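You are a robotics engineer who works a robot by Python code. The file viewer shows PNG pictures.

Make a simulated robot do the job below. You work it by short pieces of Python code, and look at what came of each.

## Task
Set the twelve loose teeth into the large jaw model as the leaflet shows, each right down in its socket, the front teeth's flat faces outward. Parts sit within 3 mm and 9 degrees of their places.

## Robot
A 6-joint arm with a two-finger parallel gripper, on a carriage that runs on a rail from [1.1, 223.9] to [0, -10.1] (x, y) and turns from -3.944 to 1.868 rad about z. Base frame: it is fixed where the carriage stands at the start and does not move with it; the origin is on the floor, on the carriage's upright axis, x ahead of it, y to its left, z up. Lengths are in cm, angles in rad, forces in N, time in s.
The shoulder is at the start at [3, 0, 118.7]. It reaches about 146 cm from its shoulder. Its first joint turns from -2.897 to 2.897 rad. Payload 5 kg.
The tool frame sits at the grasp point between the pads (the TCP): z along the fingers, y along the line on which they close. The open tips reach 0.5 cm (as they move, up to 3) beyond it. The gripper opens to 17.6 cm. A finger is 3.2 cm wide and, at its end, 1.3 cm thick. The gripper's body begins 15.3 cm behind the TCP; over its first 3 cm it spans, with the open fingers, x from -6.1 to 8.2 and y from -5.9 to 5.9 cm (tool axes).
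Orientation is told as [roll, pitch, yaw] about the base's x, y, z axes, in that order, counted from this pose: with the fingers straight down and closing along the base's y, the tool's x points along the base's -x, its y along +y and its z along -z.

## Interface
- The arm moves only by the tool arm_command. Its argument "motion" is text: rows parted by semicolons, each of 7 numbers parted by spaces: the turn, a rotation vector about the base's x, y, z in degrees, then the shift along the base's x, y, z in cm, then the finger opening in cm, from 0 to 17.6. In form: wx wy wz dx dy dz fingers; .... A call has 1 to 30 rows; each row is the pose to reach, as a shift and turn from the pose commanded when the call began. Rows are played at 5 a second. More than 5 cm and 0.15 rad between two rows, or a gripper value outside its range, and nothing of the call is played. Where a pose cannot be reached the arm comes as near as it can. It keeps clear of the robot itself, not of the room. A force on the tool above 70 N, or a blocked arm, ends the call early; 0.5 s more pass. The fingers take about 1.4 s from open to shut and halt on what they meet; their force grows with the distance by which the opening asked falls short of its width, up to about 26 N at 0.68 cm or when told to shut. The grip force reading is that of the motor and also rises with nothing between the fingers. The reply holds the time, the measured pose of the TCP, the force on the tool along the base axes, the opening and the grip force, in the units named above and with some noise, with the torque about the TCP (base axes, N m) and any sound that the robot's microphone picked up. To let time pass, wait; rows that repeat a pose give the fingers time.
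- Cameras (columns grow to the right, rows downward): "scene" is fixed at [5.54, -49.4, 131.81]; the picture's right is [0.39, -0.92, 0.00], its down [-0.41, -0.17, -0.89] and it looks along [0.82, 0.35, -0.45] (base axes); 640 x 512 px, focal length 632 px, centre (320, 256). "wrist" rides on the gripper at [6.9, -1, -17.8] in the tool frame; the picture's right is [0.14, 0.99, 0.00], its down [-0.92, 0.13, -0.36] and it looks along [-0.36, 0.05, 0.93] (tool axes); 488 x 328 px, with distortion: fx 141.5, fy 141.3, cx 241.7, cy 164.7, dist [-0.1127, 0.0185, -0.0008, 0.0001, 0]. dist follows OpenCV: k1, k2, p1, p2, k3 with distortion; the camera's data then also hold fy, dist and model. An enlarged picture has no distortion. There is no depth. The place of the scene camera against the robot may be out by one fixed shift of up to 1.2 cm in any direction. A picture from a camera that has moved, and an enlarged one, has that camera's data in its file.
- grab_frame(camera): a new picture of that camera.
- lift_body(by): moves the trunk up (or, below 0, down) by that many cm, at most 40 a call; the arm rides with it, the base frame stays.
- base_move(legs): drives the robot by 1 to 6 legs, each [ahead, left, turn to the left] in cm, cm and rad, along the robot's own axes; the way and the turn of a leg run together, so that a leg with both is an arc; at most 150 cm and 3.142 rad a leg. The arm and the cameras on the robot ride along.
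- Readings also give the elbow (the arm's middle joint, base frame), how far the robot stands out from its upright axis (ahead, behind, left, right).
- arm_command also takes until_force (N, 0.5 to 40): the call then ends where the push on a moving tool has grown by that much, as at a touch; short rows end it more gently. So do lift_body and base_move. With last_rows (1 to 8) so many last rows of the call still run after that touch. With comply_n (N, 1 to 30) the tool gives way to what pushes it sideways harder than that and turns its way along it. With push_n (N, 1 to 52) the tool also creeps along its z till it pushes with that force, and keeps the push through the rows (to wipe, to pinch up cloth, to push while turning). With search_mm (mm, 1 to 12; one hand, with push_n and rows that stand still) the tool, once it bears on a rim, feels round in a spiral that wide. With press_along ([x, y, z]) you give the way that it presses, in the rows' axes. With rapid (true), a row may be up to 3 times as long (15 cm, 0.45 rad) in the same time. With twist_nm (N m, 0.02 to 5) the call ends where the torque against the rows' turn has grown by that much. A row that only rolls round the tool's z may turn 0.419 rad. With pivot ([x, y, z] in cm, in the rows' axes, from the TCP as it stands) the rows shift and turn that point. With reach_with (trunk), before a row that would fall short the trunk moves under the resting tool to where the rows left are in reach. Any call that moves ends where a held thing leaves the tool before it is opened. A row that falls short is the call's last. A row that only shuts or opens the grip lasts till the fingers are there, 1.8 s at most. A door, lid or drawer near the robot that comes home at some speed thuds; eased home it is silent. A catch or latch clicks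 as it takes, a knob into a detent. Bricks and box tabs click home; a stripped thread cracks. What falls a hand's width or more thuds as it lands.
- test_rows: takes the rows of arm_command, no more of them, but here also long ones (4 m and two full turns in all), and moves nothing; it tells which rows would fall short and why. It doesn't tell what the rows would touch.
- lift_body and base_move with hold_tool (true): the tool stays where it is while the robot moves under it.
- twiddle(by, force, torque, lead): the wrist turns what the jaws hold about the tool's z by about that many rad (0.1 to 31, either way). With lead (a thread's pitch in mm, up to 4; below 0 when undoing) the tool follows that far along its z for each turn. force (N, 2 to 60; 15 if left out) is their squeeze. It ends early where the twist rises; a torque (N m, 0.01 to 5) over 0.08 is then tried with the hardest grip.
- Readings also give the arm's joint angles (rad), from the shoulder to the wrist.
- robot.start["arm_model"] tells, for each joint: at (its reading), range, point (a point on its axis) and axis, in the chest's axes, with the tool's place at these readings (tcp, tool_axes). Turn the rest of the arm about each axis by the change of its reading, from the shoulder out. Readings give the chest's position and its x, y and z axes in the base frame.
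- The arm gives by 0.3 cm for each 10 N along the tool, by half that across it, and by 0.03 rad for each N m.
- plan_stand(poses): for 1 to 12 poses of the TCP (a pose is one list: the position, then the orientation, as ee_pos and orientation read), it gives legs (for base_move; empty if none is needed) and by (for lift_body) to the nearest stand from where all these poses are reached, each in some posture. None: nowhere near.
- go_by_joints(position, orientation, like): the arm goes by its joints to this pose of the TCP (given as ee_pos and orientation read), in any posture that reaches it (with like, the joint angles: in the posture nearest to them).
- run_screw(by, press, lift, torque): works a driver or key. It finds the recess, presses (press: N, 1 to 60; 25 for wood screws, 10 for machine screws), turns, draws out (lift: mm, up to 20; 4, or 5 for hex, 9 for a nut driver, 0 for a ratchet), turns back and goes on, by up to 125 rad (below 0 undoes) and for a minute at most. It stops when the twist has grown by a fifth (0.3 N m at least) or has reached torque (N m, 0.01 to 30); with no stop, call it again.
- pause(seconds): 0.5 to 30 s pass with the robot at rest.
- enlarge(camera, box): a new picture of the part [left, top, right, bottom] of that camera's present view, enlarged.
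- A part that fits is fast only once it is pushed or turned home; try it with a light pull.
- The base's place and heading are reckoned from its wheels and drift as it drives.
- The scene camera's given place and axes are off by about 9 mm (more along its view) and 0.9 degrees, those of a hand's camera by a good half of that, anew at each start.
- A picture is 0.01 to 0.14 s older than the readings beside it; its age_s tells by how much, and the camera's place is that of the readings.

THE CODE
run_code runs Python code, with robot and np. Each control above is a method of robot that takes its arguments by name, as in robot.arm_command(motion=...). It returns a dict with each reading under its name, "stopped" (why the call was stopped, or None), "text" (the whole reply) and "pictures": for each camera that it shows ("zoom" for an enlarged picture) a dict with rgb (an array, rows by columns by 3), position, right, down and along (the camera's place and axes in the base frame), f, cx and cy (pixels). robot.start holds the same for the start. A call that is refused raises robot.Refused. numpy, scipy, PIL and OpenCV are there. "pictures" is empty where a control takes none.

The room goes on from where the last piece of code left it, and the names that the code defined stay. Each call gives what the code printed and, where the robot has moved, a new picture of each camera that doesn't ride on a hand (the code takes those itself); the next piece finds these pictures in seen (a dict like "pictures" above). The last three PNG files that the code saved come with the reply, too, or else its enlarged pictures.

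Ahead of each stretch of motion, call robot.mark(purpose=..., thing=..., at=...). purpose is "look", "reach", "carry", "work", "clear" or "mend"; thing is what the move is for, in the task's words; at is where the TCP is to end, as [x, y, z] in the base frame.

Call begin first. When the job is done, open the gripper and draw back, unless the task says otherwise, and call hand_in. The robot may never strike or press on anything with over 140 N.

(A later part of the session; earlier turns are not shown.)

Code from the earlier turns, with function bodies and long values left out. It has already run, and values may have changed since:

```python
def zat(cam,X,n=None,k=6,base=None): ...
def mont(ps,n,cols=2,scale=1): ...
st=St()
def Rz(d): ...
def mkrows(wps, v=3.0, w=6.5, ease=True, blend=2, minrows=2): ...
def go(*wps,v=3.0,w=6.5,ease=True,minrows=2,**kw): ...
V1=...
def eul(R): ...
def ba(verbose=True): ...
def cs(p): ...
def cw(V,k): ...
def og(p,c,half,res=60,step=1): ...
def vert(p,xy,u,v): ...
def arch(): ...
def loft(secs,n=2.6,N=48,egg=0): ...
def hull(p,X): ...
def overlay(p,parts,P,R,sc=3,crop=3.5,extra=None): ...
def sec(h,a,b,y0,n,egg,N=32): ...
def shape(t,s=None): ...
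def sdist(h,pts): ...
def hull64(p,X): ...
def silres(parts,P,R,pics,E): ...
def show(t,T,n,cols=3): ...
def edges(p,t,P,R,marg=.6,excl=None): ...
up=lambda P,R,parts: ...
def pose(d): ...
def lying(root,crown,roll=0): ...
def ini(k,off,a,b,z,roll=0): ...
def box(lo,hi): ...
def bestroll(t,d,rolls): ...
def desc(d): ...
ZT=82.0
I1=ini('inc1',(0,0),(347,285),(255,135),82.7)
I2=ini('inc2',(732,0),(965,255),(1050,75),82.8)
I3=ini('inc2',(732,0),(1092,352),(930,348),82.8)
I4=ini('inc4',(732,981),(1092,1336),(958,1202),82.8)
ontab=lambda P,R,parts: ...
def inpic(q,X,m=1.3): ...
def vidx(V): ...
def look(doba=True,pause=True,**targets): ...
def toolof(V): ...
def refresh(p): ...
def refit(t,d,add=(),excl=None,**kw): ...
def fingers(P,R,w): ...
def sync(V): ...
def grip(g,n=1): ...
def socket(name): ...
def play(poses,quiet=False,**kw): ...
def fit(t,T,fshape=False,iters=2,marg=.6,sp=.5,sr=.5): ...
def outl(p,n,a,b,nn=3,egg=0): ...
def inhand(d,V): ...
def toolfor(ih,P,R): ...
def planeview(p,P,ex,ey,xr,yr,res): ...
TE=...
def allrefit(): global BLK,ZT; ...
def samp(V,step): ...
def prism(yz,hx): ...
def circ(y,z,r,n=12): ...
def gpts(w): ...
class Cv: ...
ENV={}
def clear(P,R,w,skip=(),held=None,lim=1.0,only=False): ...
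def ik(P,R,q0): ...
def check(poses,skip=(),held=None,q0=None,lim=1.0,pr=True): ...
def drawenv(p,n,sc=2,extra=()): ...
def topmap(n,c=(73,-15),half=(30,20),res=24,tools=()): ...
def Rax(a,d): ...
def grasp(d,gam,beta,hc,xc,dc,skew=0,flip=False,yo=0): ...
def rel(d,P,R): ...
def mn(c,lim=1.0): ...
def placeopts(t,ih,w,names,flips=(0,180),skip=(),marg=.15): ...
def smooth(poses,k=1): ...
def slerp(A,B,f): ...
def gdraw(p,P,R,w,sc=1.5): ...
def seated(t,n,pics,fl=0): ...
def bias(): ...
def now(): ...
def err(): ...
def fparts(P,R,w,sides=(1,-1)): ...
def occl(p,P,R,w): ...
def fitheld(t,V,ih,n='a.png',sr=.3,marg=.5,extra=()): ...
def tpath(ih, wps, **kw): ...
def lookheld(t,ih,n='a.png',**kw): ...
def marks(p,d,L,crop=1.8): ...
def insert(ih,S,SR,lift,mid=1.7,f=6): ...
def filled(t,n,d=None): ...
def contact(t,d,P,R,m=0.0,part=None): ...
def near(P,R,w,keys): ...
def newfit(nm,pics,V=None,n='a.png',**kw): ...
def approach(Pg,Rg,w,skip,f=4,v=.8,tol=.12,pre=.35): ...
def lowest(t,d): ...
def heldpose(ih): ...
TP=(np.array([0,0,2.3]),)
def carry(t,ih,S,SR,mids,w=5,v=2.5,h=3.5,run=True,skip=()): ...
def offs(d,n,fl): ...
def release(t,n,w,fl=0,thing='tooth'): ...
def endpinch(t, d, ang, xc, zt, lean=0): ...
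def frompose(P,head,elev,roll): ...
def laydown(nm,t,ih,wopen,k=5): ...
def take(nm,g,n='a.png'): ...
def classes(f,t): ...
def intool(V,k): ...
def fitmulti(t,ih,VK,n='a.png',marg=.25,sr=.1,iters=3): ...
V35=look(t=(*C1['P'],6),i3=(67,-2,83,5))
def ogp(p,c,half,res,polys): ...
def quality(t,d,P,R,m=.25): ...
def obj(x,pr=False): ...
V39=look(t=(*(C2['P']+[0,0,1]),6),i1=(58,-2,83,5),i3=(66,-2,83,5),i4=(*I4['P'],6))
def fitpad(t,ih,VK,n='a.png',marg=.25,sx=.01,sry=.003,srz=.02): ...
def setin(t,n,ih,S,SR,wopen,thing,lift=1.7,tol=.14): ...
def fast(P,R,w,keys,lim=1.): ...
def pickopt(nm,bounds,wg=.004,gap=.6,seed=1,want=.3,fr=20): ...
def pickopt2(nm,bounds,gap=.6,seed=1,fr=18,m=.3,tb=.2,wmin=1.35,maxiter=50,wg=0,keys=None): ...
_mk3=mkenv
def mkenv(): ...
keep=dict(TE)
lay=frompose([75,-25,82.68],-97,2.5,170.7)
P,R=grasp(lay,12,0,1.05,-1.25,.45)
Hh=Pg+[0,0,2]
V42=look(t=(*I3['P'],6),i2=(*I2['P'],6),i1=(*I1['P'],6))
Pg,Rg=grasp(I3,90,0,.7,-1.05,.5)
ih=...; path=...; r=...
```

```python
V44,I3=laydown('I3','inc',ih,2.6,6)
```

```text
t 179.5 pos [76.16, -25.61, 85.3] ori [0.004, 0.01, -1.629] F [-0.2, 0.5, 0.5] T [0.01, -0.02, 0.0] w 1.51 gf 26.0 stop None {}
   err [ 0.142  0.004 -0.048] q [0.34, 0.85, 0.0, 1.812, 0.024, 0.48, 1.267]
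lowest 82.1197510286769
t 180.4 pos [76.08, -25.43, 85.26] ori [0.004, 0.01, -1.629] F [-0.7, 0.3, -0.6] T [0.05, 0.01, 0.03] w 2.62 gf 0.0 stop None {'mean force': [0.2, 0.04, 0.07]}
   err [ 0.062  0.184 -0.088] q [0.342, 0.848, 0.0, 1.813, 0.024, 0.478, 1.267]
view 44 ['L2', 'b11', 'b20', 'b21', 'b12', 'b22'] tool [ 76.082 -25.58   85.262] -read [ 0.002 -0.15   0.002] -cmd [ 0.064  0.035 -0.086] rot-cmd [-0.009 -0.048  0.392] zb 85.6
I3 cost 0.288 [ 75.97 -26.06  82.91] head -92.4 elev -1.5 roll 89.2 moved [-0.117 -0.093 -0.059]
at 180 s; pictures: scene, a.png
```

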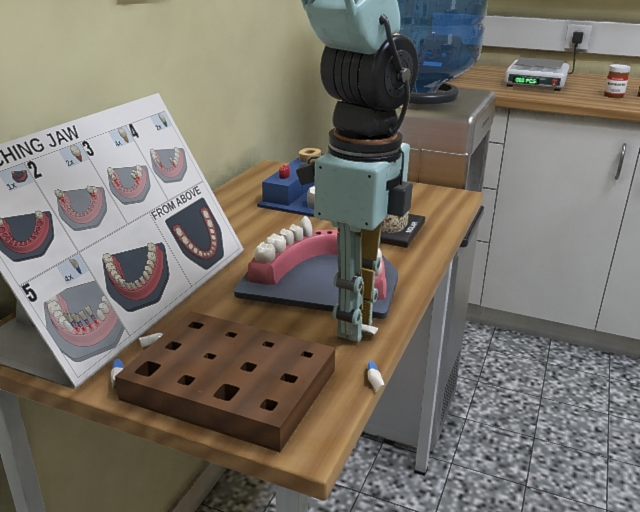

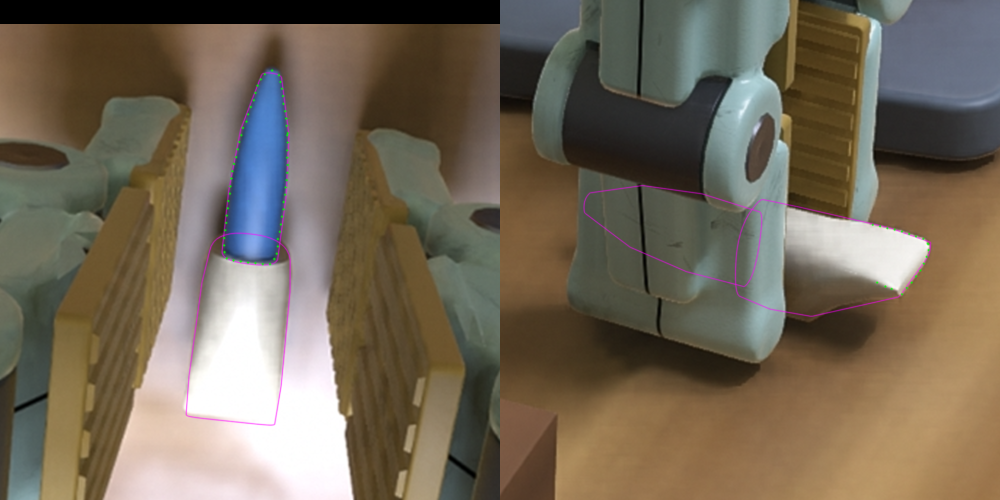

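```python
def tocrown(nm,GC,w,run=True,up=2.2):
    t,d=TE[nm]; Pg,Rg=grasp(d,*GC); X=Pg+Rg@TP[0]; X0=st.P+st.R@TP[0]
    path=tpath(TP,[(X0+[0,0,up],None,None),((X+X0)/2+[0,0,up+.8],slerp(st.R,Rg,.5),None),(X+[0,0,1.8],Rg,None),(X+[0,0,.9],Rg,None)],w=5.5)
    path=[(P,R,st.g if i<4 else w) for i,(P,R,g) in enumerate(path)]
    Q=check(path,lim=3); print(clear(Pg,Rg,w,lim=3),quality(t,d,Pg,Rg))
    if run:
        robot.mark(purpose='reach',thing='crown of the incisor',at=Pg.tolist()); play(path)
        V=look(t=(*d['P'],6),i4=(*I4['P'],6)); V['sc']=zat('scene',d['P'])
        print(refit(t,d,[cw(V,'t'),cs(V['sc'])],fparts(*toolof(V),V['w']),marg=.25),desc(d)); show(t,[d],'b.png',2); mkenv()
        return V
GC=(14,0,2.25,-1.2,.5)
V45=tocrown('I3',GC,2.6)
```

```text
18 rows; clear {'table': (0.84, 0), 'plate': (1.23, 0), 'gum': (2.93, 0), 'I3': (0.56, 17), 'I4': (2.54, 17)} 
  q end [0.722 1.349 0.    1.178 0.881 1.749 0.472] max step [0.04  0.05  0.051 0.15  0.09  0.169] limit margin [2.14  0.71  0.751 1.982 0.257 1.728] min|j6| 0.48
{'table': 0.29, 'plate': 1.99, 'I4': 2.22, 'I3': 0.55} {'w': np.float64(1.5101560005609538), 'loss': np.float64(0.0), 'fric': np.float64(0.767937508862884), 'yc': np.float64(0.0073011254038801154), 'c': (array([0.76, 0.54, 2.08]), array([-0.76,  0.54,  2.08]))}
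t 184.5 pos [75.84, -30.31, 85.25] ori [0.033, 1.356, -1.581] F [0.3, 0.6, -0.3] T [-0.02, -0.01, -0.04] w 2.62 gf 0.1 stop None {}
   err [ 0.054  0.026 -0.176] q [0.723, 1.354, 0.0, 1.173, 0.881, 1.752, 0.466]
view 45 ['b02', 'b03', 'b11', 'b12', 'b13', 'b20', 'b21', 'b22', 'b23'] tool [ 75.742 -30.35   85.258] -read [-0.118 -0.05   0.018] -cmd [-0.044 -0.014 -0.168] rot-cmd [ 0.178 -0.325  0.122] zb 85.6
0.265 (array([ 75.95, -26.06,  82.87]), 'head', -92.8, 'elev', -0.2, 'roll', 90.4)
at 185 s; pictures: scene, b.png
```

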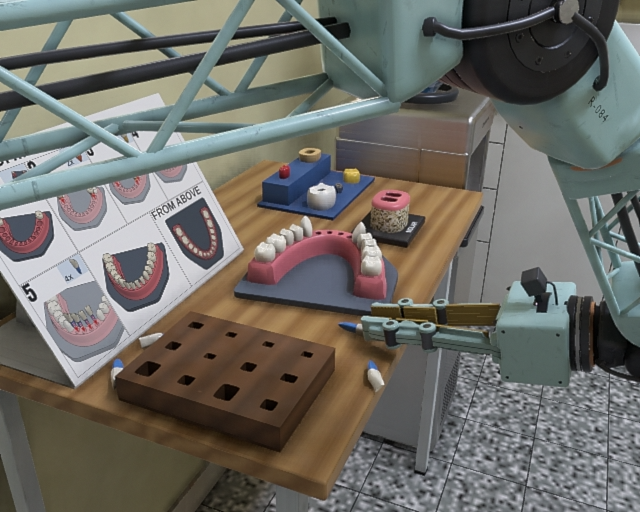

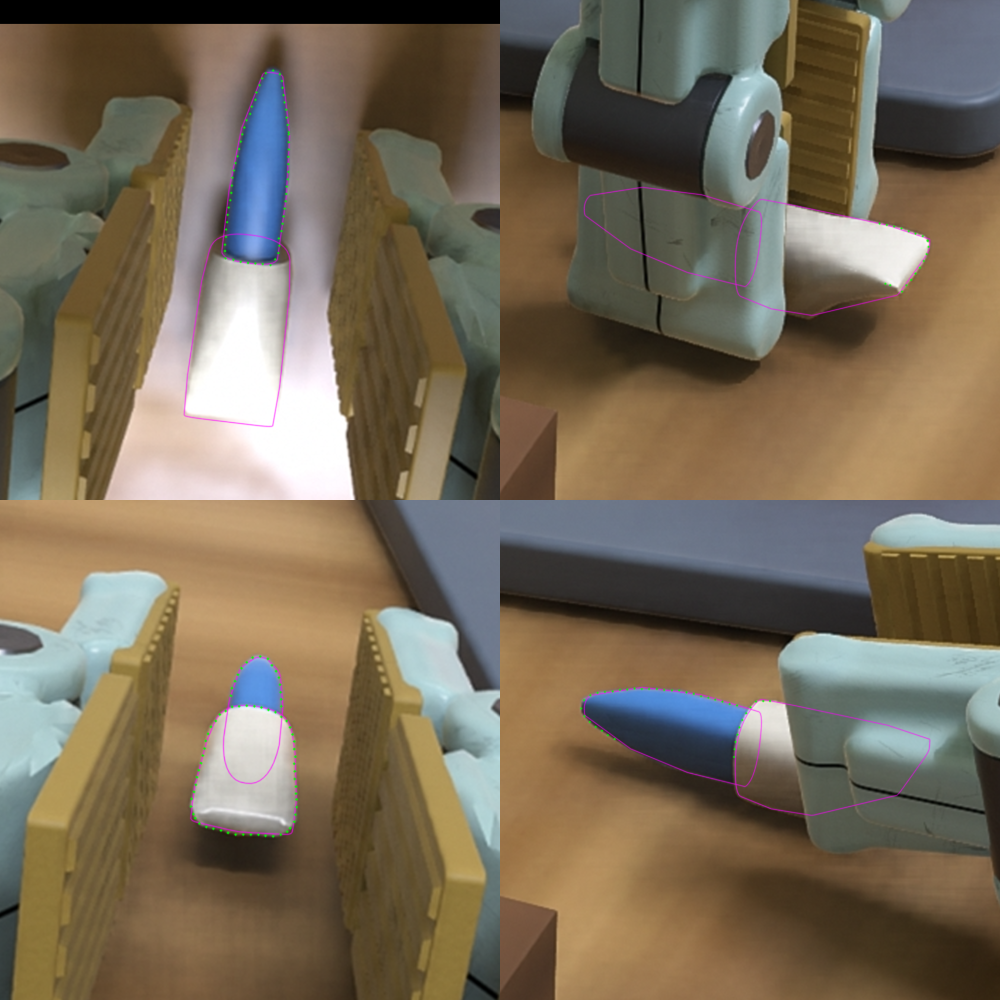

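```python
def gripcrown(nm,GC,g,wr,pre=0):
    t,d0=TE[nm]; Pg,Rg=grasp(d0,*GC); Pg=Pg+Rg[:,1]*quality(t,d0,Pg,Rg)['yc']
    r=approach(Pg,Rg,None,(),pre=pre,v=.4,f=3)
    if r['stopped']: return None,None
    r=grip(g); V=look(pause=False,t=(*d0['P'],6)); V['sc']=zat('scene',d0['P'])
    ih=fitmulti(t,rel(d0,*toolof(V)),[(V,'sc'),(V,'t')],marg=.35)
    if not wr[0]<r['grip_width']<wr[1]: print('unexpected width'); return V,None
    del TE[nm]; mkenv(); return V,ih
V46,ih=gripcrown('I3',GC,.9,(1.35,1.7))
if ih:
    placeopts('inc',ih,st.last['grip_width'],['L2'],(0,),marg=.1)
    S,SR=socket('L2'); X=st.P+st.R@ih[0]
    path,Pg=carry('inc',ih,S,SR,[(X+[0,0,3],0.02),([81,-22,94.5],.45),(S+[-1.5,-1,7.6],.97)],h=3.6)
```

```text
t 186.1 pos [75.74, -30.42, 84.55] ori [0.026, 1.339, -1.593] F [-0.2, 0.1, 0.0] T [0.07, 0.02, -0.01] w 2.62 gf 0.0 stop None {}
   err [-0.025 -0.125 -0.136] q [0.723, 1.353, 0.0, 1.185, 0.88, 1.726, 0.461]
  off [-0.117 -0.167 -0.017] {'table': 0.28, 'I3': 0.46}
t 186.8 pos [75.72, -30.38, 84.56] ori [0.015, 1.333, -1.605] F [0.1, -0.2, 1.6] T [-0.03, -0.01, -0.03] w 1.58 gf 22.8 stop None {'mean force': [0.03, -0.21, 0.23]}
   err [-0.045 -0.085 -0.126] q [0.723, 1.349, 0.0, 1.189, 0.878, 1.721, 0.463]
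view 46 ['b02', 'b03', 'b11', 'b12', 'b13', 'b20', 'b21', 'b22', 'b23'] tool [ 75.71  -30.362  84.549] -read [-0.01   0.018 -0.011] -cmd [-0.055 -0.067 -0.137] rot-cmd [ 0.165 -0.193  0.016] zb 85.6
multi cost 0.187 shift in tool [-0.007 -0.008  0.085] turn in tooth axes [ 0.8 -0.5 -1.1]
L2 0 lift 1.6 {'L3': 0.27} eul [  -1.  -15. -140.] q [ 0.05  1.08  1.07 -0.18  1.19  2.47]
25 rows; clear {'table': (0.46, 0), 'L3': (0.91, 24), 'gum': (0.74, 24)} 
  q end [ 0.053  1.049  0.     1.062 -0.177  1.231  2.467] max step [0.045 0.057 0.086 0.092 0.077 0.142] limit margin [2.139 0.71  1.    1.984 0.286 0.535] min|j6| 0.93
every row is in reach
at 187 s; pictures: scene, a.png
```

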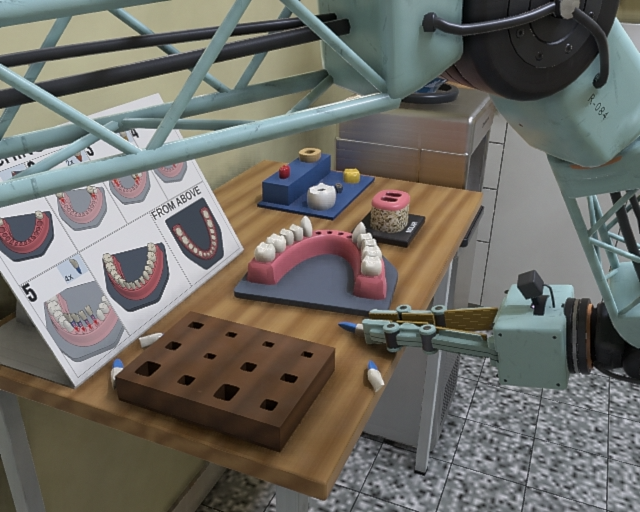

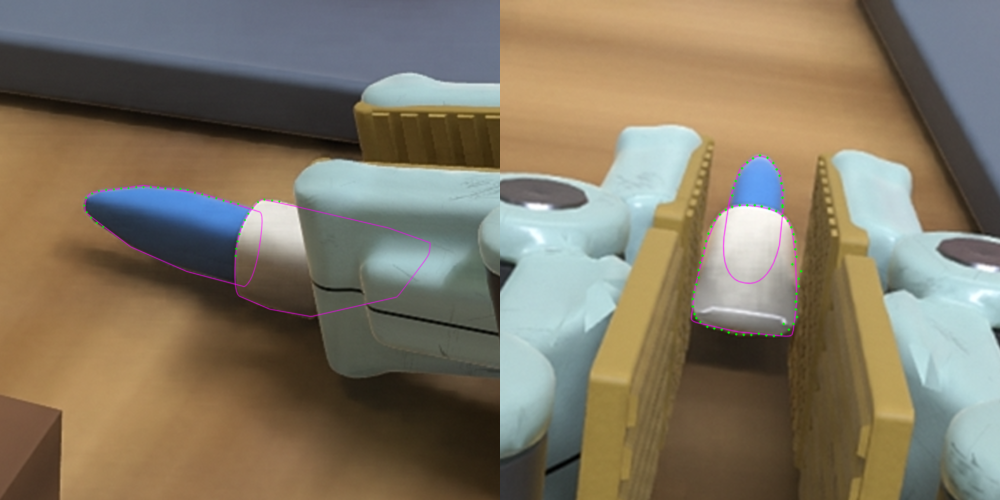

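```python
def bring(path,Pg,ih,Vg,n,t='inc',fl=0):
    robot.mark(purpose='carry',thing='incisor',at=(Pg+[0,0,1.7]).tolist()); play(path)
    X=st.P+st.R@ih[0]; V=look(t=(*X,6)); V['sc']=zat('scene',X)
    ih=fitmulti(t,ih,[(Vg,'sc'),(Vg,'t'),(V,'sc'),(V,'t')],marg=.2)
    offs(heldpose(ih),n,fl); return V,ih
V47,ih=bring(path,Pg,ih,V46,'L2')
```

```text
t 192.2 pos [97.53, -10.29, 94.47] ori [-0.01, -0.256, -2.436] F [0.5, -0.2, -0.1] T [-0.03, 0.07, -0.01] w 1.58 gf 22.7 stop None {}
   err [ 0.06   0.138 -0.113] q [0.051, 1.049, 0.0, 1.061, -0.176, 1.23, 2.463]
view 47 ['b03', 'b13', 'b23', 'b12'] tool [ 97.545 -10.33   94.553] -read [ 0.015 -0.01   0.043] -cmd [ 0.075  0.098 -0.03 ] rot-cmd [ 0.175 -0.02   0.37 ] zb 85.6
multi cost 0.345 shift in tool [ 0.001  0.012 -0.031] turn in tooth axes [-0.1  0.1  2. ]
to socket [0.102 0.092 3.597] [0.119 0.147 2.373]
at 193 s; pictures: scene, a.png
```

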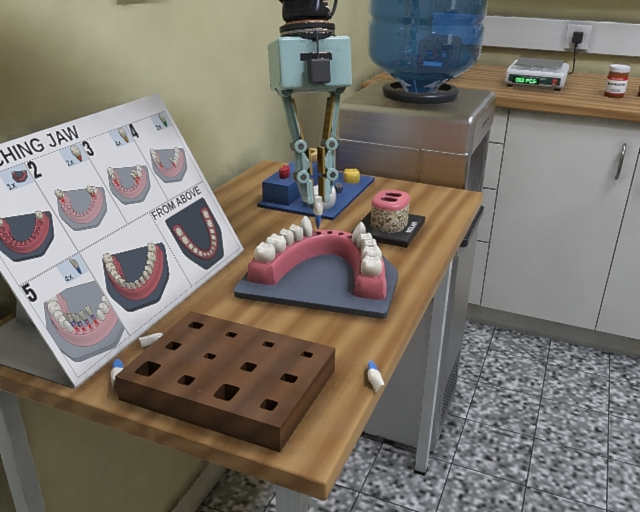

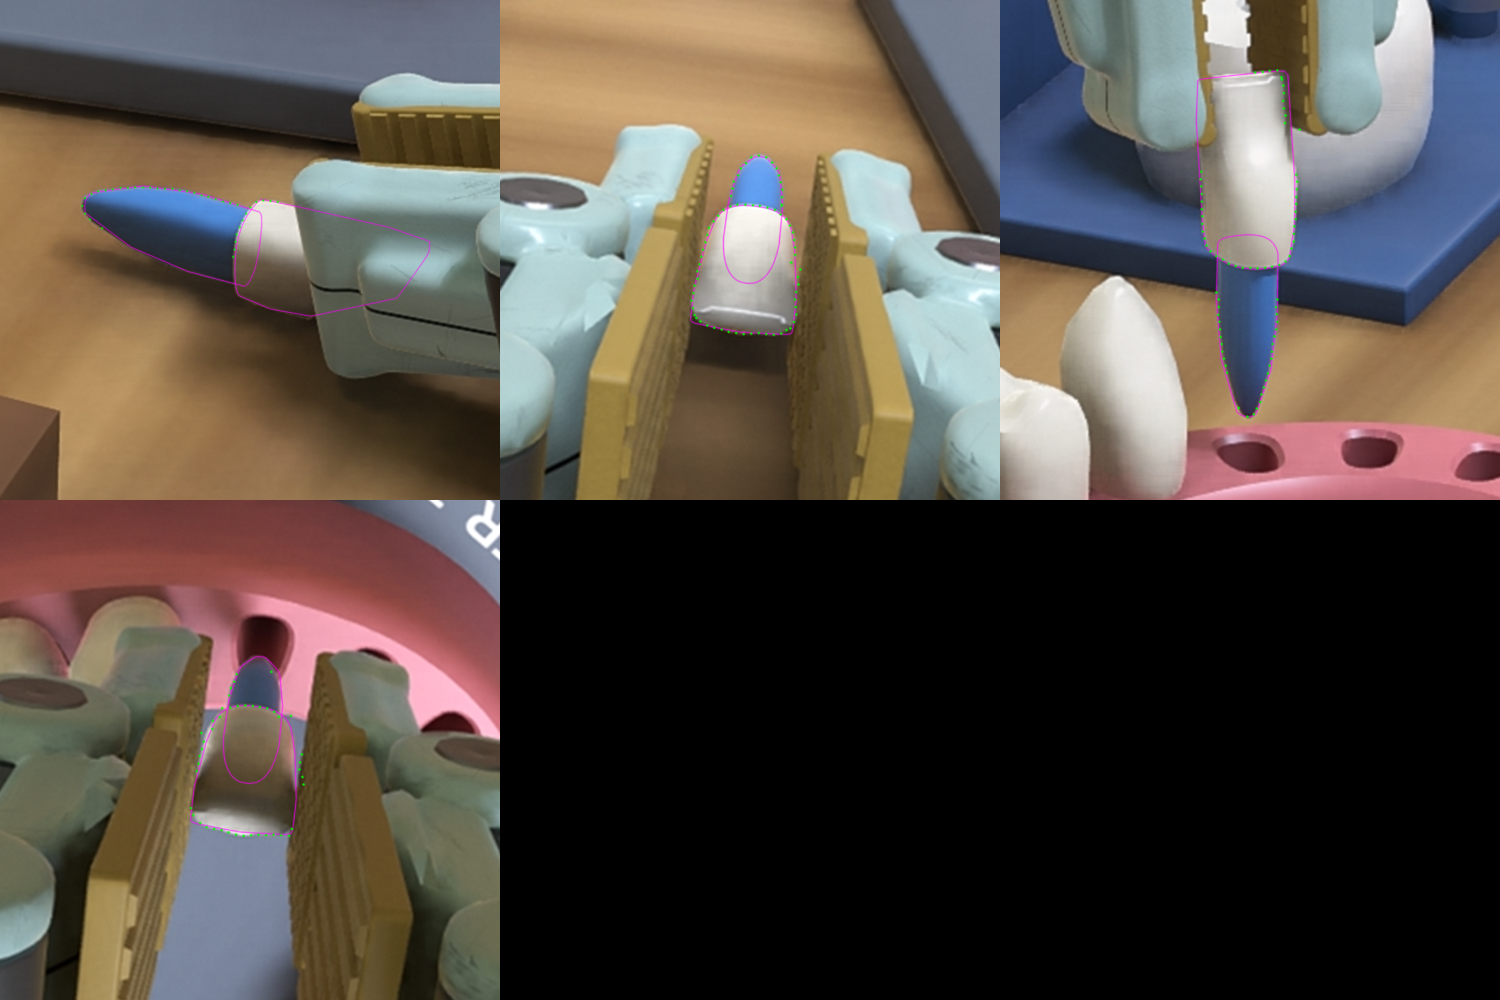

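```python
S,SR=socket('L2')
V48=setin('inc','L2',ih,S,SR,2.2,'incisor',lift=1.8,tol=.12)
```

```text
t 194.1 pos [97.41, -10.47, 92.75] ori [-0.006, -0.249, -2.479] F [-0.4, -0.6, 0.1] T [0.01, 0.0, -0.03] w 1.58 gf 22.8 stop None {}
   err [-0.023  0.059 -0.025] q [0.056, 1.065, 0.0, 1.066, -0.168, 1.208, 2.498]
  offset [-0.052 -0.01   1.836]
[-0.037  0.     1.828]
t 194.7 pos [97.41, -10.48, 92.77] ori [-0.007, -0.248, -2.479] F [-0.7, 0.6, -0.7] T [0.03, -0.03, 0.04] w 2.15 gf 0.1 stop None {'mean force': [-0.08, 0.05, 0.08]}
   err [-0.023  0.049 -0.005] q [0.056, 1.065, 0.0, 1.066, -0.166, 1.208, 2.498]
view 48 ['b03', 'b13', 'b20', 'b23'] tool [ 97.488 -10.48   92.737] -read [ 0.078 -0.    -0.033] -cmd [ 0.055  0.049 -0.038] rot-cmd [ 0.25  -0.25  -0.017] zb 85.6
L2 cost 0.322 off [-0.032 -0.02   0.102] rot [-0.  -0.5  0.2]
at 195 s; pictures: scene, a.png
```

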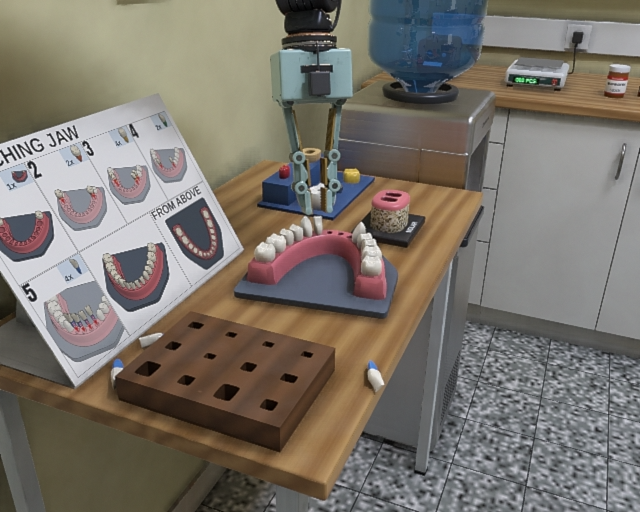

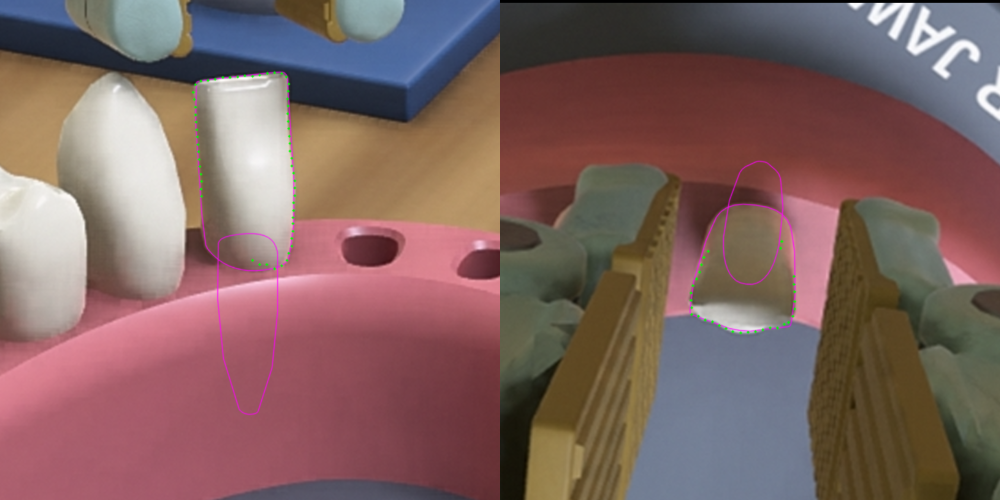

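```python
filled('inc','L2')
for d_,k in((I2,'i2'),(I1,'i1')): print(refit('inc',d_,[cw(V42,k)],fparts(*toolof(V42),V42['w']),marg=.2),desc(d_))
mkenv()
for B in([(80,100),(-8,8),(.2,1.8),(-1.3,1.3),(.35,.7),(-30,10)],[(82,95),(-4,4),(-.5,1.0),(-1.3,1.3),(.35,.7),(-30,10)]):
    P,R,w,x=pickopt2('I2',B,fr=20,m=.33); print(np.degrees(eul(R)),ik(P,R@Rz(180),[0,.7,0,2.2,0,.3,.6]))
for ang in(-5,-10):
    Pg,Rg,w=endpinch('inc',I2,ang,-1.3,ZT+.15,0); c=contact('inc',I2,Pg,Rg); print(ang,clear(Pg,Rg,w+.6,('I2',)),c)
lay=frompose([74,-25.5,82.86],82,4.1,-138.5); P,R=grasp(lay,37,0,1.3,-1.0,.5,0,True); print('I2 relaid',clear(P,R,2.6,lim=4),quality('inc',lay,P,R)); placeopts('inc',rel(lay,P,R),1.7,['L1'],(0,),marg=.1)
```

```text
0.343 (array([63.22, -2.1 , 82.86]), 'head', 147.9, 'elev', 4.1, 'roll', -139.7)
0.283 (array([54.85, -1.54, 82.69]), 'head', -139.7, 'elev', 2.4, 'roll', 170.7)
I2 [80.19 -3.51  1.8  -0.66  0.39 -5.42] {'w': 1.66, 'loss': 0.03, 'fric': 15.86, 'yc': -0.16, 'c': [[-0.44, -0.59, 1.25], [0.64, 0.68, 1.55]]} {'table': 0.31, 'block': 0.2, 'leaf': 0.2}
[ -3.107   5.35  141.978] [ 0.018  0.712  0.     2.32  -1.328  0.013  1.971]
I2 [87.25  3.42  0.97  0.09  0.35 -3.84] {'w': 1.69, 'loss': 0.0, 'fric': 12.47, 'yc': -0.06, 'c': [[-0.38, -0.73, 0.55], [0.52, 0.72, 0.78]]} {'table': 0.31, 'block': 0.15, 'leaf': 0.15}
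[  3.68   -1.156 144.266] [ 0.002  0.737  0.     2.193 -0.153  0.268  0.77 ]
-5 {'table': 0.15, 'block': 0.44} (array([-1.139,  2.602,  2.432]), array([ 1.152, -2.598,  2.825]), array([ 0.129,  0.129, -2.858]), array([-0.693,  0.398,  2.772]))
-10 {'table': 0.15, 'block': 0.3, 'leaf': 0.99} (array([-1.132,  2.692,  2.432]), array([ 0.697, -2.688,  2.825]), array([ 0.129,  0.129, -2.858]), array([-0.693,  0.398,  2.772]))
I2 relaid {'table': 0.09, 'block': 3.53, 'leaf': 3.41, 'plate': 1.4, 'gum': 3.57, 'L7': 1.95} {'w': np.float64(1.770448511428667), 'loss': np.float64(0.04378613884944671), 'fric': np.float64(29.929282754697866), 'yc': np.float64(0.08539407749246414), 'c': (array([0.68, 0.68, 1.85]), array([-0.38, -0.69,  0.86]))}
L1 0 lift 0.9 {'gum': 0.2, 'L2': 0.11} eul [   0.   37. -112.] q [0.38 1.03 1.4  0.86 0.92 0.97]
at 195 s; pictures: none, as the robot has not moved
```

```python
for nm,sk in(('I2',(8,30)),('I1',(-38,-8))):
  for fr in(20,27):
    P,R,w,x=pickopt2(nm,[(84,100),(-4,4),(-.8,1.6),(-1.3,1.3),(.35,.6),sk],fr=fr,m=.33,keys=['table','block','leaf']); print(np.degrees(eul(R)),ik(P,R@Rz(180),[0,.7,0,2.2,0,.3,.3]))
```

```text
I2 [99.18  3.94  1.1   1.03  0.36 14.68] {'w': 2.27, 'loss': 0.06, 'fric': 36.46, 'yc': -0.18, 'c': [[-0.38, -0.72, 0.63], [0.72, 0.62, 2.77]]} {'table': 0.23, 'block': -0.06, 'leaf': -0.06}
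[  2.837 -14.17  162.178] [0.031 0.784 0.    2.057 0.038 0.552 0.239]
I2 [94.52  3.8   0.92  1.2   0.36 18.88] {'w': 2.42, 'loss': 0.06, 'fric': 33.11, 'yc': -0.26, 'c': [[-0.38, -0.73, 0.55], [0.72, 0.62, 2.77]]} {'table': 0.3, 'block': -0.13, 'leaf': -0.11}
[  2.275  -9.658 166.664] [ 0.018  0.759  0.     2.121 -0.007  0.435  0.218]
I1 [95.25 -0.09 -0.78  0.68  0.35 -8.01] {'w': 1.74, 'loss': 0.03, 'fric': 20.27, 'yc': 0.16, 'c': [[0.26, -0.76, 0.86], [0.0, 0.82, 0.0]]} {'table': 0.08, 'block': 0.11, 'leaf': 0.1}
[   0.247   -7.614 -147.77 ] [-0.019  0.72   0.     2.311 -0.317  0.233 -0.231]
I1 [84.33  2.05  0.97 -1.25  0.35 -8.  ] {'w': 1.74, 'loss': 0.01, 'fric': 26.51, 'yc': -0.09, 'c': [[0.17, -0.76, 1.09], [-0.1, 0.82, 0.0]]} {'table': 0.17, 'block': 0.09, 'leaf': 0.09}
[   2.366    3.593 -147.493] [ 0.029  0.696  0.     2.449 -0.015 -0.079 -0.58 ]
at 195 s; pictures: none, as the robot has not moved
```

```python
P,R,w,x=pickopt2('I2',[(85,88),(-1,2),(.9,1.4),(-.8,.6),(.38,.45),(-10,2)],fr=20,m=.33,gap=.5)
Pg,Rg=P,R@Rz(180); WO=w+.55; print(clear(Pg,Rg,WO))
Hh=Pg+[0,.55,2.0]
path=smooth(mkrows([(st.P+[0,0,2.4],None,None),([80,-4,95.5],slerp(st.R,Rg,.6),None),(Hh+[.5,.3,5],Rg,None),(Hh+[0,.3,2.5],Rg,None),(Hh,Rg,None)]))
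path=[(P,R,2.2) for P,R,g in path]
Q=check(path,lim=3)
robot.mark(purpose='reach',thing='middle incisor between block and leaflet',at=Pg.tolist())
play(path)
V49=look(t=(*I2['P'],5),i1=(*I1['P'],6)); V49['sc']=zat('scene',I2['P']+[0,0,1])
mont([gdraw(cw(V49,'t'),*toolof(V49),V49['w']),gdraw(cs(V49['sc']),*toolof(V49),V49['w'],1),overlay(cw(V49,'t'),shape('inc'),I2['P'],I2['R']),overlay(cw(V49,'i1'),shape('inc'),I1['P'],I1['R'])],'a.png')
```

```text
I2 [85.12  1.82  1.38 -0.31  0.39 -3.72] {'w': 1.68, 'loss': 0.0, 'fric': 19.59, 'yc': -0.09, 'c': [[-0.38, -0.73, 0.55], [0.54, 0.72, 1.01]]} {'table': 0.37, 'block': 0.19, 'leaf': 0.19}
{'table': 0.37, 'block': 0.19, 'leaf': 0.17, 'I2': 0.28}
21 rows; clear {'L4': (2.87, 0), 'L3': (0.71, 0), 'L2': (1.2, 0), 'leaf': (0.69, 20), 'block': (0.75, 20), 'I2': (1.02, 20), 'table': (2.37, 20)} 
  q end [-0.006  0.695  0.     2.228 -0.168  0.231  0.792] max step [0.007 0.036 0.084 0.023 0.061 0.131] limit margin [2.806 0.994 0.337 2.657 0.783 0.504] min|j6| 0.23
t 199.3 pos [62.34, -0.89, 87.5] ori [-0.037, -0.013, -0.619] F [-0.2, 0.2, 0.4] T [0.03, -0.06, 0.01] w 2.15 gf 0.0 stop None {}
   err [-0.041 -0.05   0.081] q [-0.005, 0.698, 0.0, 2.227, -0.166, 0.23, 0.785]
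view 49 ['b00', 'b11', 'b12', 'b20', 'b13', 'b02', 'b03'] tool [62.381 -0.948 87.363] -read [ 0.021 -0.068 -0.127] -cmd [ 0.    -0.108 -0.056] rot-cmd [ 0.042 -0.007  0.167] zb 85.6
at 200 s; pictures: scene, a.png
```

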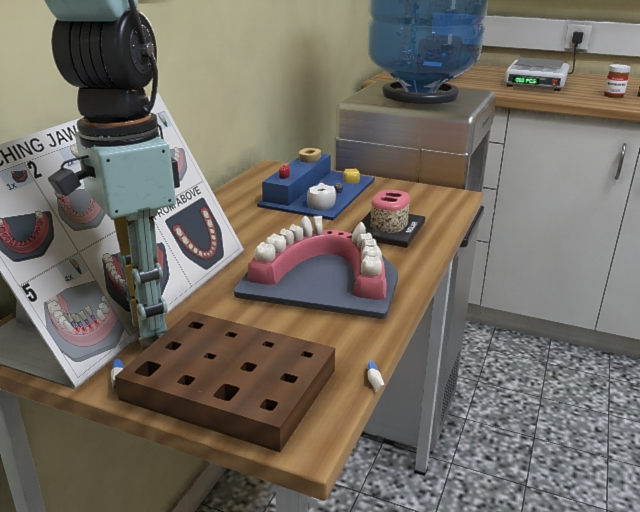

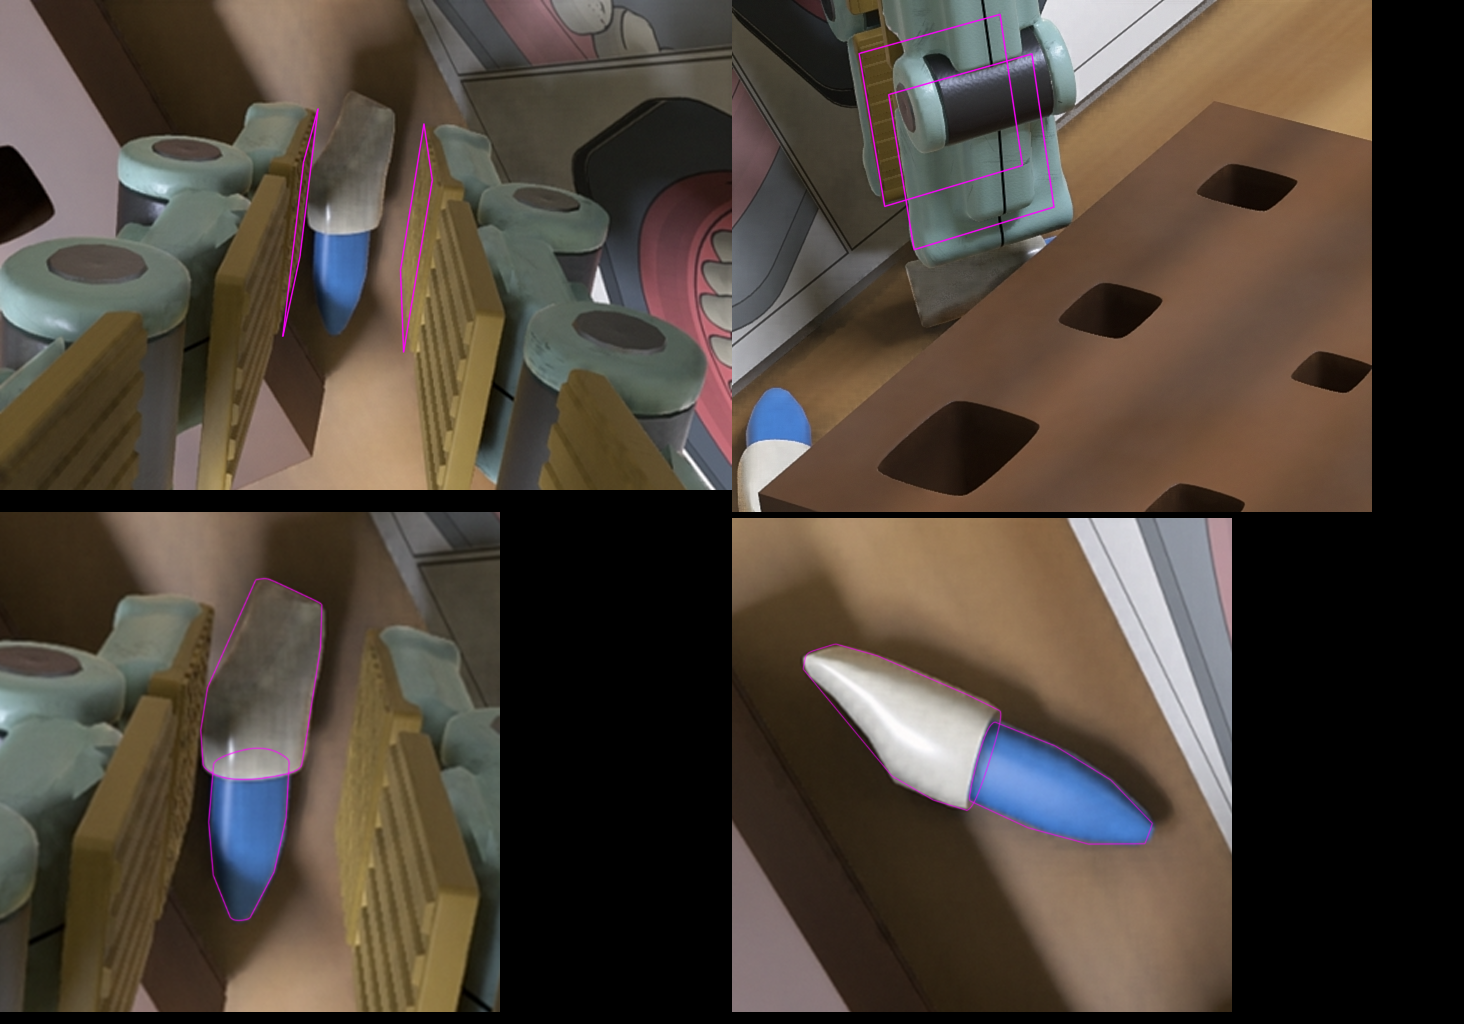

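```python
r=go((Pg+[0,.06,1.3]-.7*err(),Rg,None),v=.5,until_force=3,ease=False); print(now()[0]-Pg,clear(*now(),r['grip_width']))
if not r['stopped']:
    c=-err(); r=go((Pg+c+[0,0,1.0],Rg,None),(Pg+c+[0,0,-.08],Rg,None),v=.3,until_force=3,ease=False); print(now()[0]-Pg,clear(*now(),r['grip_width']),quality('inc',I2,*now()))
if not r['stopped']:
    r=grip(1.22); V50=look(pause=False,t=(*I2['P'],6)); V50['sc']=zat('scene',I2['P'])
    ih=fitpad('inc',rel(I2,*toolof(V50)),[(V50,'t')],marg=.35,sx=.03,sry=.01,srz=.2)
```

```text
t 200.5 pos [62.44, -1.48, 86.56] ori [-0.035, -0.012, -0.62] F [0.0, 0.1, -0.8] T [0.07, 0.05, -0.01] w 2.15 gf 0.1 stop None {}
   err [ 0.059 -0.225 -0.198] q [0.002, 0.71, 0.0, 2.227, -0.173, 0.216, 0.787]
[ 0.08  -0.158  1.014] {'block': 0.07, 'leaf': 0.83, 'I2': 0.37}
t 201.9 pos [62.4, -1.16, 85.6] ori [-0.036, -0.015, -0.619] F [0.8, -1.2, 0.8] T [0.02, 0.03, -0.02] w 2.15 gf 0.1 stop None {}
   err [ 0.1   -0.063 -0.063] q [-0.002, 0.726, 0.0, 2.229, -0.194, 0.201, 0.812]
[0.04  0.162 0.054] {'table': 0.43, 'block': 0.38, 'leaf': 0.08, 'I2': 0.09} {'w': np.float64(1.681395574906312), 'loss': np.float64(0.0019690296916112793), 'fric': np.float64(17.303808812514127), 'yc': np.float64(-0.15584517014732413), 'c': (array([0.53, 0.73, 0.94]), array([-0.38, -0.73,  0.55]))}
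t 202.4 pos [62.41, -1.15, 85.6] ori [-0.036, -0.016, -0.618] F [-0.8, -0.4, 1.4] T [0.04, -0.02, 0.02] w 1.73 gf 12.1 stop None {'mean force': [0.12, -0.18, 0.24]}
   err [ 0.11  -0.053 -0.063] q [-0.002, 0.726, 0.0, 2.227, -0.192, 0.201, 0.81]
view 50 ['b11', 'b20', 'b12', 'b13', 'b02', 'b03'] tool [62.351 -1.131 85.583] -read [-0.059  0.019 -0.017] -cmd [ 0.051 -0.034 -0.08 ] rot-cmd [-0.005 -0.031  0.191] zb 85.6
pad cost 0.255 shift in tool [0.002 0.237 0.005] turn in tooth axes [ 1.3 -1.3  2.9]
at 202 s; pictures: scene, a.png
```

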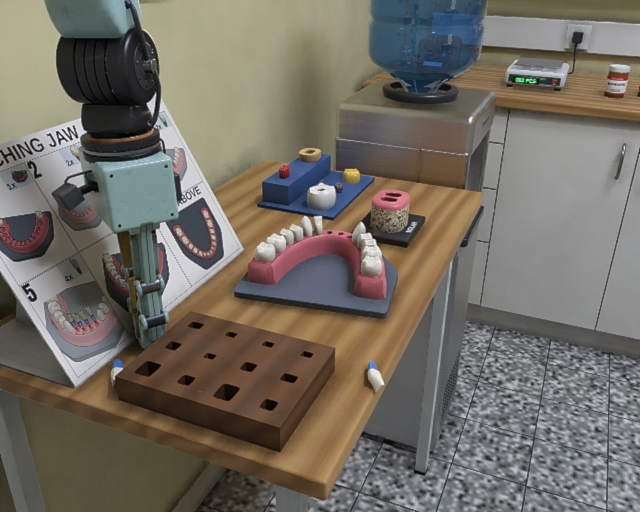

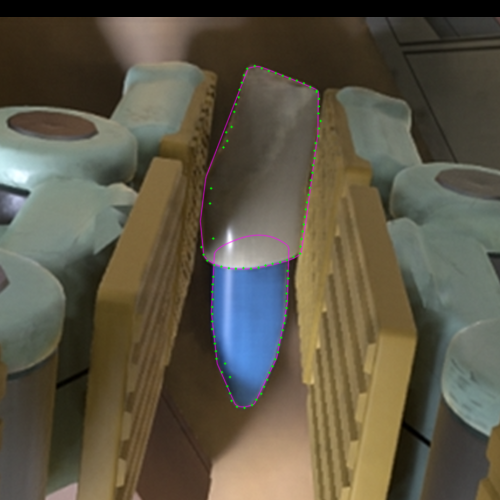

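```python
del TE['I2']; mkenv(); X=st.P+st.R@ih[0]; Z=I2['P'][2]
Rl=Rz(-66)@st.R; Pl=np.array([73.8,-25.5,Z])-Rl@ih[0]
path=tpath(ih,[(X+[0,.3,1.5],None,None),(X+[.3,.6,5],None,None),([67,-4,Z+6],slerp(st.R,Rl,.2),None),([73.3,-22,Z+5],Rl,None),([73.8,-25.5,Z+2],None,None),([73.8,-25.5,Z+.5],None,None)],v=2.2)
check(path,held=('inc',*ih,r['grip_width']),lim=3)
robot.mark(purpose='carry',thing='incisor, to where its crown can be gripped',at=Pl.tolist()); play(path)
X=st.P+st.R@ih[0]; V51=look(pause=False,t=(*X,6)); V51['sc']=zat('scene',X); ih=fitpad('inc',ih,[(V51,'sc'),(V51,'t')],'b.png',sx=.03,sry=.01,srz=.1); print(desc(heldpose(ih)))
if abs(st.last['grip_width']-1.73)<.1: V52,I2=laydown('I2','inc',ih,2.9,6)
```

```text
18 rows; clear {'table': (0.41, 0), 'block': (0.75, 0), 'leaf': (0.33, 0)} 
  q end [ 0.321  0.828  0.     1.842 -0.04   0.506  1.488] max step [0.03  0.026 0.038 0.022 0.041 0.076] limit margin [2.541 1.232 0.335 2.67  1.471 1.489] min|j6| 0.2
t 206.5 pos [74.15, -24.38, 85.97] ori [-0.037, -0.013, -1.773] F [-0.5, -0.1, -0.1] T [-0.01, -0.02, 0.0] w 1.73 gf 14.5 stop None {}
   err [ 0.043 -0.11  -0.127] q [0.321, 0.833, 0.0, 1.841, -0.038, 0.504, 1.487]
view 51 ['b00', 'b11', 'b20', 'b21', 'b02', 'b12', 'b22'] tool [ 74.087 -24.273  85.891] -read [-0.063  0.107 -0.079] -cmd [-0.019 -0.004 -0.206] rot-cmd [ 0.074  0.023 -0.028] zb 85.6
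pad cost 0.306 shift in tool [ 0.007 -0.003  0.013] turn in tooth axes [ 0.1  0.  -1.4]
(array([ 73.78, -25.49,  83.14]), 'head', 83.6, 'elev', 4.2, 'roll', -138.3)
t 207.3 pos [74.18, -24.23, 85.62] ori [-0.039, -0.013, -1.773] F [-0.1, 0.2, -0.6] T [0.0, -0.02, 0.01] w 1.73 gf 15.3 stop None {}
   err [ 0.073  0.04  -0.241] q [0.321, 0.836, 0.0, 1.84, -0.037, 0.504, 1.485]
lowest 81.96777601170129
t 208.0 pos [74.06, -24.35, 85.7] ori [-0.037, -0.013, -1.773] F [0.1, -0.2, -0.4] T [-0.01, 0.02, -0.01] w 2.94 gf 0.0 stop None {'mean force': [0.03, 0.0, -0.27]}
   err [-0.047 -0.08  -0.161] q [0.321, 0.834, 0.0, 1.841, -0.037, 0.503, 1.485]
view 52 ['b00', 'b11', 'b20', 'b21', 'b12', 'b22', 'b02'] tool [ 74.056 -24.307  85.692] -read [-0.004  0.043 -0.008] -cmd [-0.051 -0.038 -0.168] rot-cmd [0.122 0.025 0.013] zb 85.6
I2 cost 0.384 [ 73.58 -25.52  82.84] head 82.7 elev 4.9 roll -141.2 moved [-0.223 -0.177  0.053]
at 208 s; pictures: scene, b.png, a.png
```

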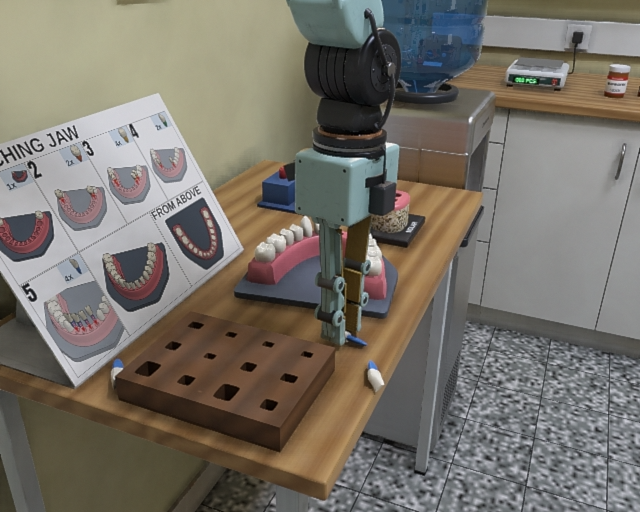

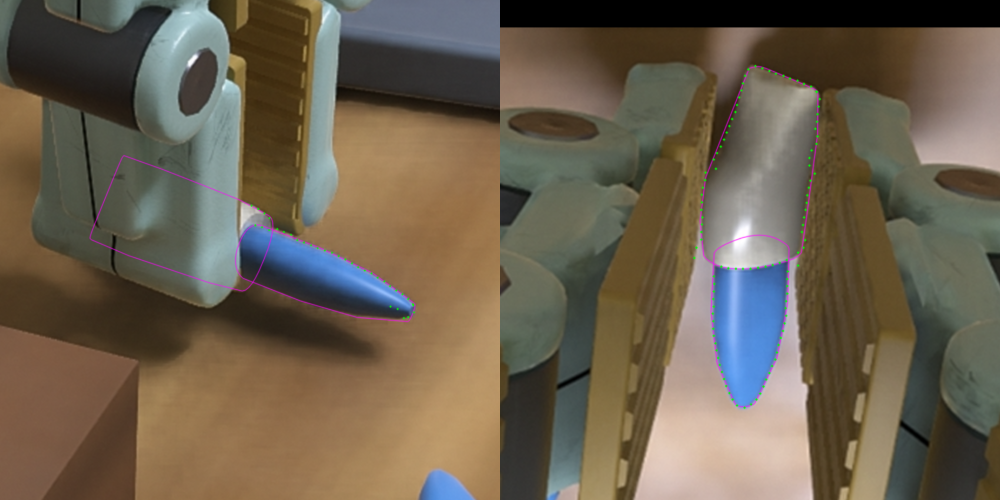

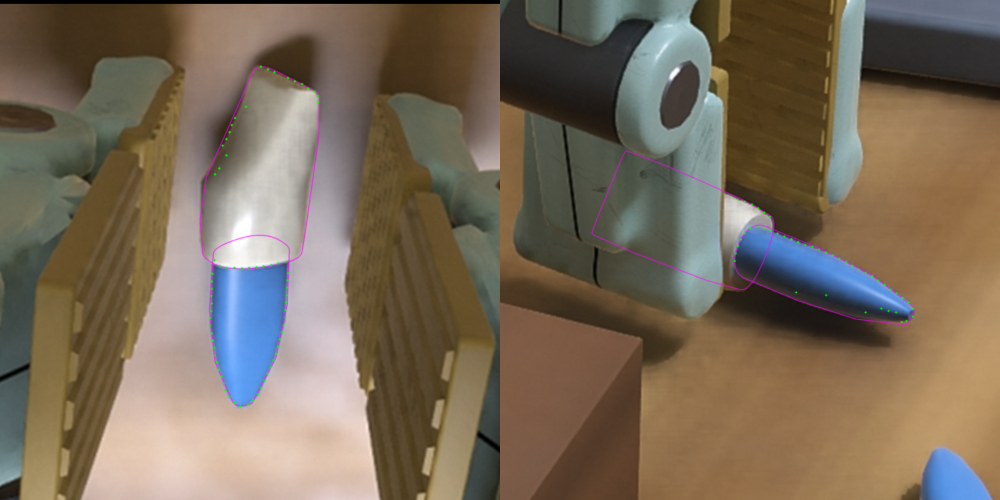

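```python
for GC in[(39,0,1.25,-1.15,.45,-4,True),(39,0,1.15,-1.15,.42,-4,True),(39,0,1.25,-1.15,.45,-2,True)]:
    Pg,Rg=grasp(I2,*GC); print(clear(Pg,Rg,2.9,lim=4),quality('inc',I2,Pg,Rg))
GC=(39,0,1.2,-1.15,.44,-4,True)
tocrown('I2',GC,2.9,run=False,up=1.6)
```

```text
{'table': 0.21, 'block': 3.15, 'plate': 1.65, 'gum': 3.87, 'L7': 2.87, 'I2': 0.54} {'w': np.float64(1.6754826298531627), 'loss': np.float64(0.01381539310144797), 'fric': np.float64(8.722411589180966), 'yc': np.float64(0.0819416801066723), 'c': (array([0.54, 0.72, 1.01]), array([-0.37, -0.69,  0.94]))}
{'table': 0.22, 'block': 3.14, 'plate': 1.67, 'gum': 3.88, 'L7': 2.89, 'I2': 0.54} {'w': np.float64(1.6785551458689487), 'loss': np.float64(0.014121016621063465), 'fric': np.float64(7.4335657414701855), 'yc': np.float64(0.07437244027847723), 'c': (array([0.53, 0.73, 0.94]), array([-0.39, -0.68,  0.9 ]))}
{'table': 0.22, 'block': 3.03, 'plate': 1.71, 'L7': 2.88, 'I2': 0.52} {'w': np.float64(1.7167429984773015), 'loss': np.float64(0.033565238061606495), 'fric': np.float64(23.798720445074448), 'yc': np.float64(0.07777358263560497), 'c': (array([0.65, 0.68, 1.62]), array([-0.39, -0.68,  0.94]))}
12 rows; clear {'table': (1.12, 11), 'plate': (2.26, 11), 'I2': (0.56, 11)} 
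  q end [-0.     0.959  0.     1.842 -1.089  0.921  2.709] max step [0.039 0.03  0.01  0.174 0.072 0.192] limit margin [2.541 1.101 0.695 1.774 1.082 0.293] min|j6| 0.5
{'table': 0.22, 'plate': 1.66, 'L7': 2.88, 'I2': 0.54} {'w': np.float64(1.6764252954072882), 'loss': np.float64(0.01229006406319999), 'fric': np.float64(6.831264039805725), 'yc': np.float64(0.07892518919651303), 'c': (array([0.53, 0.73, 0.94]), array([-0.39, -0.68,  0.94]))}
at 208 s; pictures: none, as the robot has not moved
```

```python
V53=tocrown('I2',GC,2.9,up=1.6)
V54,ih=gripcrown('I2',GC,1.0,(1.5,1.9))
if ih:
    placeopts('inc',ih,st.last['grip_width'],['L1'],(0,),marg=.1)
    S,SR=socket('L1'); X=st.P+st.R@ih[0]
    path,Pg=carry('inc',ih,S,SR,[(X+[0,0,3],0.0),([82,-21,94.5],.5),(S+[-2,-1,7.6],.97)],h=3.6)
```

```text
12 rows; clear {'table': (1.12, 11), 'plate': (2.26, 11), 'I2': (0.56, 11)} 
  q end [-0.     0.959  0.     1.842 -1.089  0.921  2.709] max step [0.039 0.03  0.01  0.174 0.072 0.192] limit margin [2.541 1.101 0.695 1.774 1.082 0.293] min|j6| 0.5
{'table': 0.22, 'plate': 1.66, 'L7': 2.88, 'I2': 0.54} {'w': np.float64(1.6764252954072882), 'loss': np.float64(0.01229006406319999), 'fric': np.float64(6.831264039805725), 'yc': np.float64(0.07892518919651303), 'c': (array([0.53, 0.73, 0.94]), array([-0.39, -0.68,  0.94]))}
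t 210.9 pos [73.93, -23.4, 86.28] ori [-0.007, -0.796, -1.763] F [-0.2, -0.2, -0.7] T [0.06, -0.05, 0.02] w 2.94 gf 0.1 stop None {}
   err [-0.001  0.013 -0.064] q [0.0, 0.96, 0.0, 1.84, -1.084, 0.916, 2.707]
view 53 ['b00', 'b11', 'b20', 'b21', 'b12'] tool [ 73.94  -23.381  86.212] -read [ 0.01   0.009 -0.058] -cmd [ 0.008  0.032 -0.133] rot-cmd [ 0.426 -0.157  0.011] zb 85.61
0.368 (array([ 73.57, -25.52,  82.84]), 'head', 82.7, 'elev', 4.8, 'roll', -141.2)
t 213.0 pos [74.14, -23.25, 85.52] ori [-0.012, -0.804, -1.76] F [-0.8, -0.7, 0.7] T [0.09, -0.07, 0.07] w 2.94 gf 0.1 stop None {}
   err [ 0.145  0.19  -0.001] q [-0.003, 0.974, 0.0, 1.834, -1.089, 0.92, 2.716]
  off [0.15  0.181 0.02 ] {'table': 0.23, 'I2': 0.54}
t 213.7 pos [73.98, -23.28, 85.36] ori [-0.014, -0.806, -1.761] F [0.1, -0.3, 0.0] T [-0.03, -0.01, 0.0] w 1.73 gf 16.3 stop None {'mean force': [0.38, 0.23, 0.08]}
   err [-0.015  0.16  -0.161] q [-0.003, 0.974, 0.0, 1.834, -1.091, 0.92, 2.716]
view 54 ['b00', 'b11', 'b20', 'b21', 'b12'] tool [ 74.006 -23.296  85.377] -read [ 0.026 -0.016  0.017] -cmd [ 0.011  0.144 -0.145] rot-cmd [ 0.132  0.166 -0.094] zb 85.61
multi cost 0.76 shift in tool [-0.02  -0.032 -0.014] turn in tooth axes [-0.  -0.3 -3.7]
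L1 0 lift 1.1 {'gum': 0.17, 'L2': 0.4} eul [  -6.   39. -109.] q [0.39 1.1  1.24 0.77 1.12 1.02]
22 rows; clear {'table': (0.58, 0), 'L2': (0.87, 21), 'gum': (0.74, 21)} 
  q end [0.386 1.062 0.    1.239 0.755 1.142 1.047] max step [0.03  0.043 0.049 0.136 0.055 0.135] limit margin [2.472 0.998 0.726 1.771 0.849 0.286] min|j6| 0.73
every row is in reach
at 214 s; pictures: scene, b.png, a.png
```

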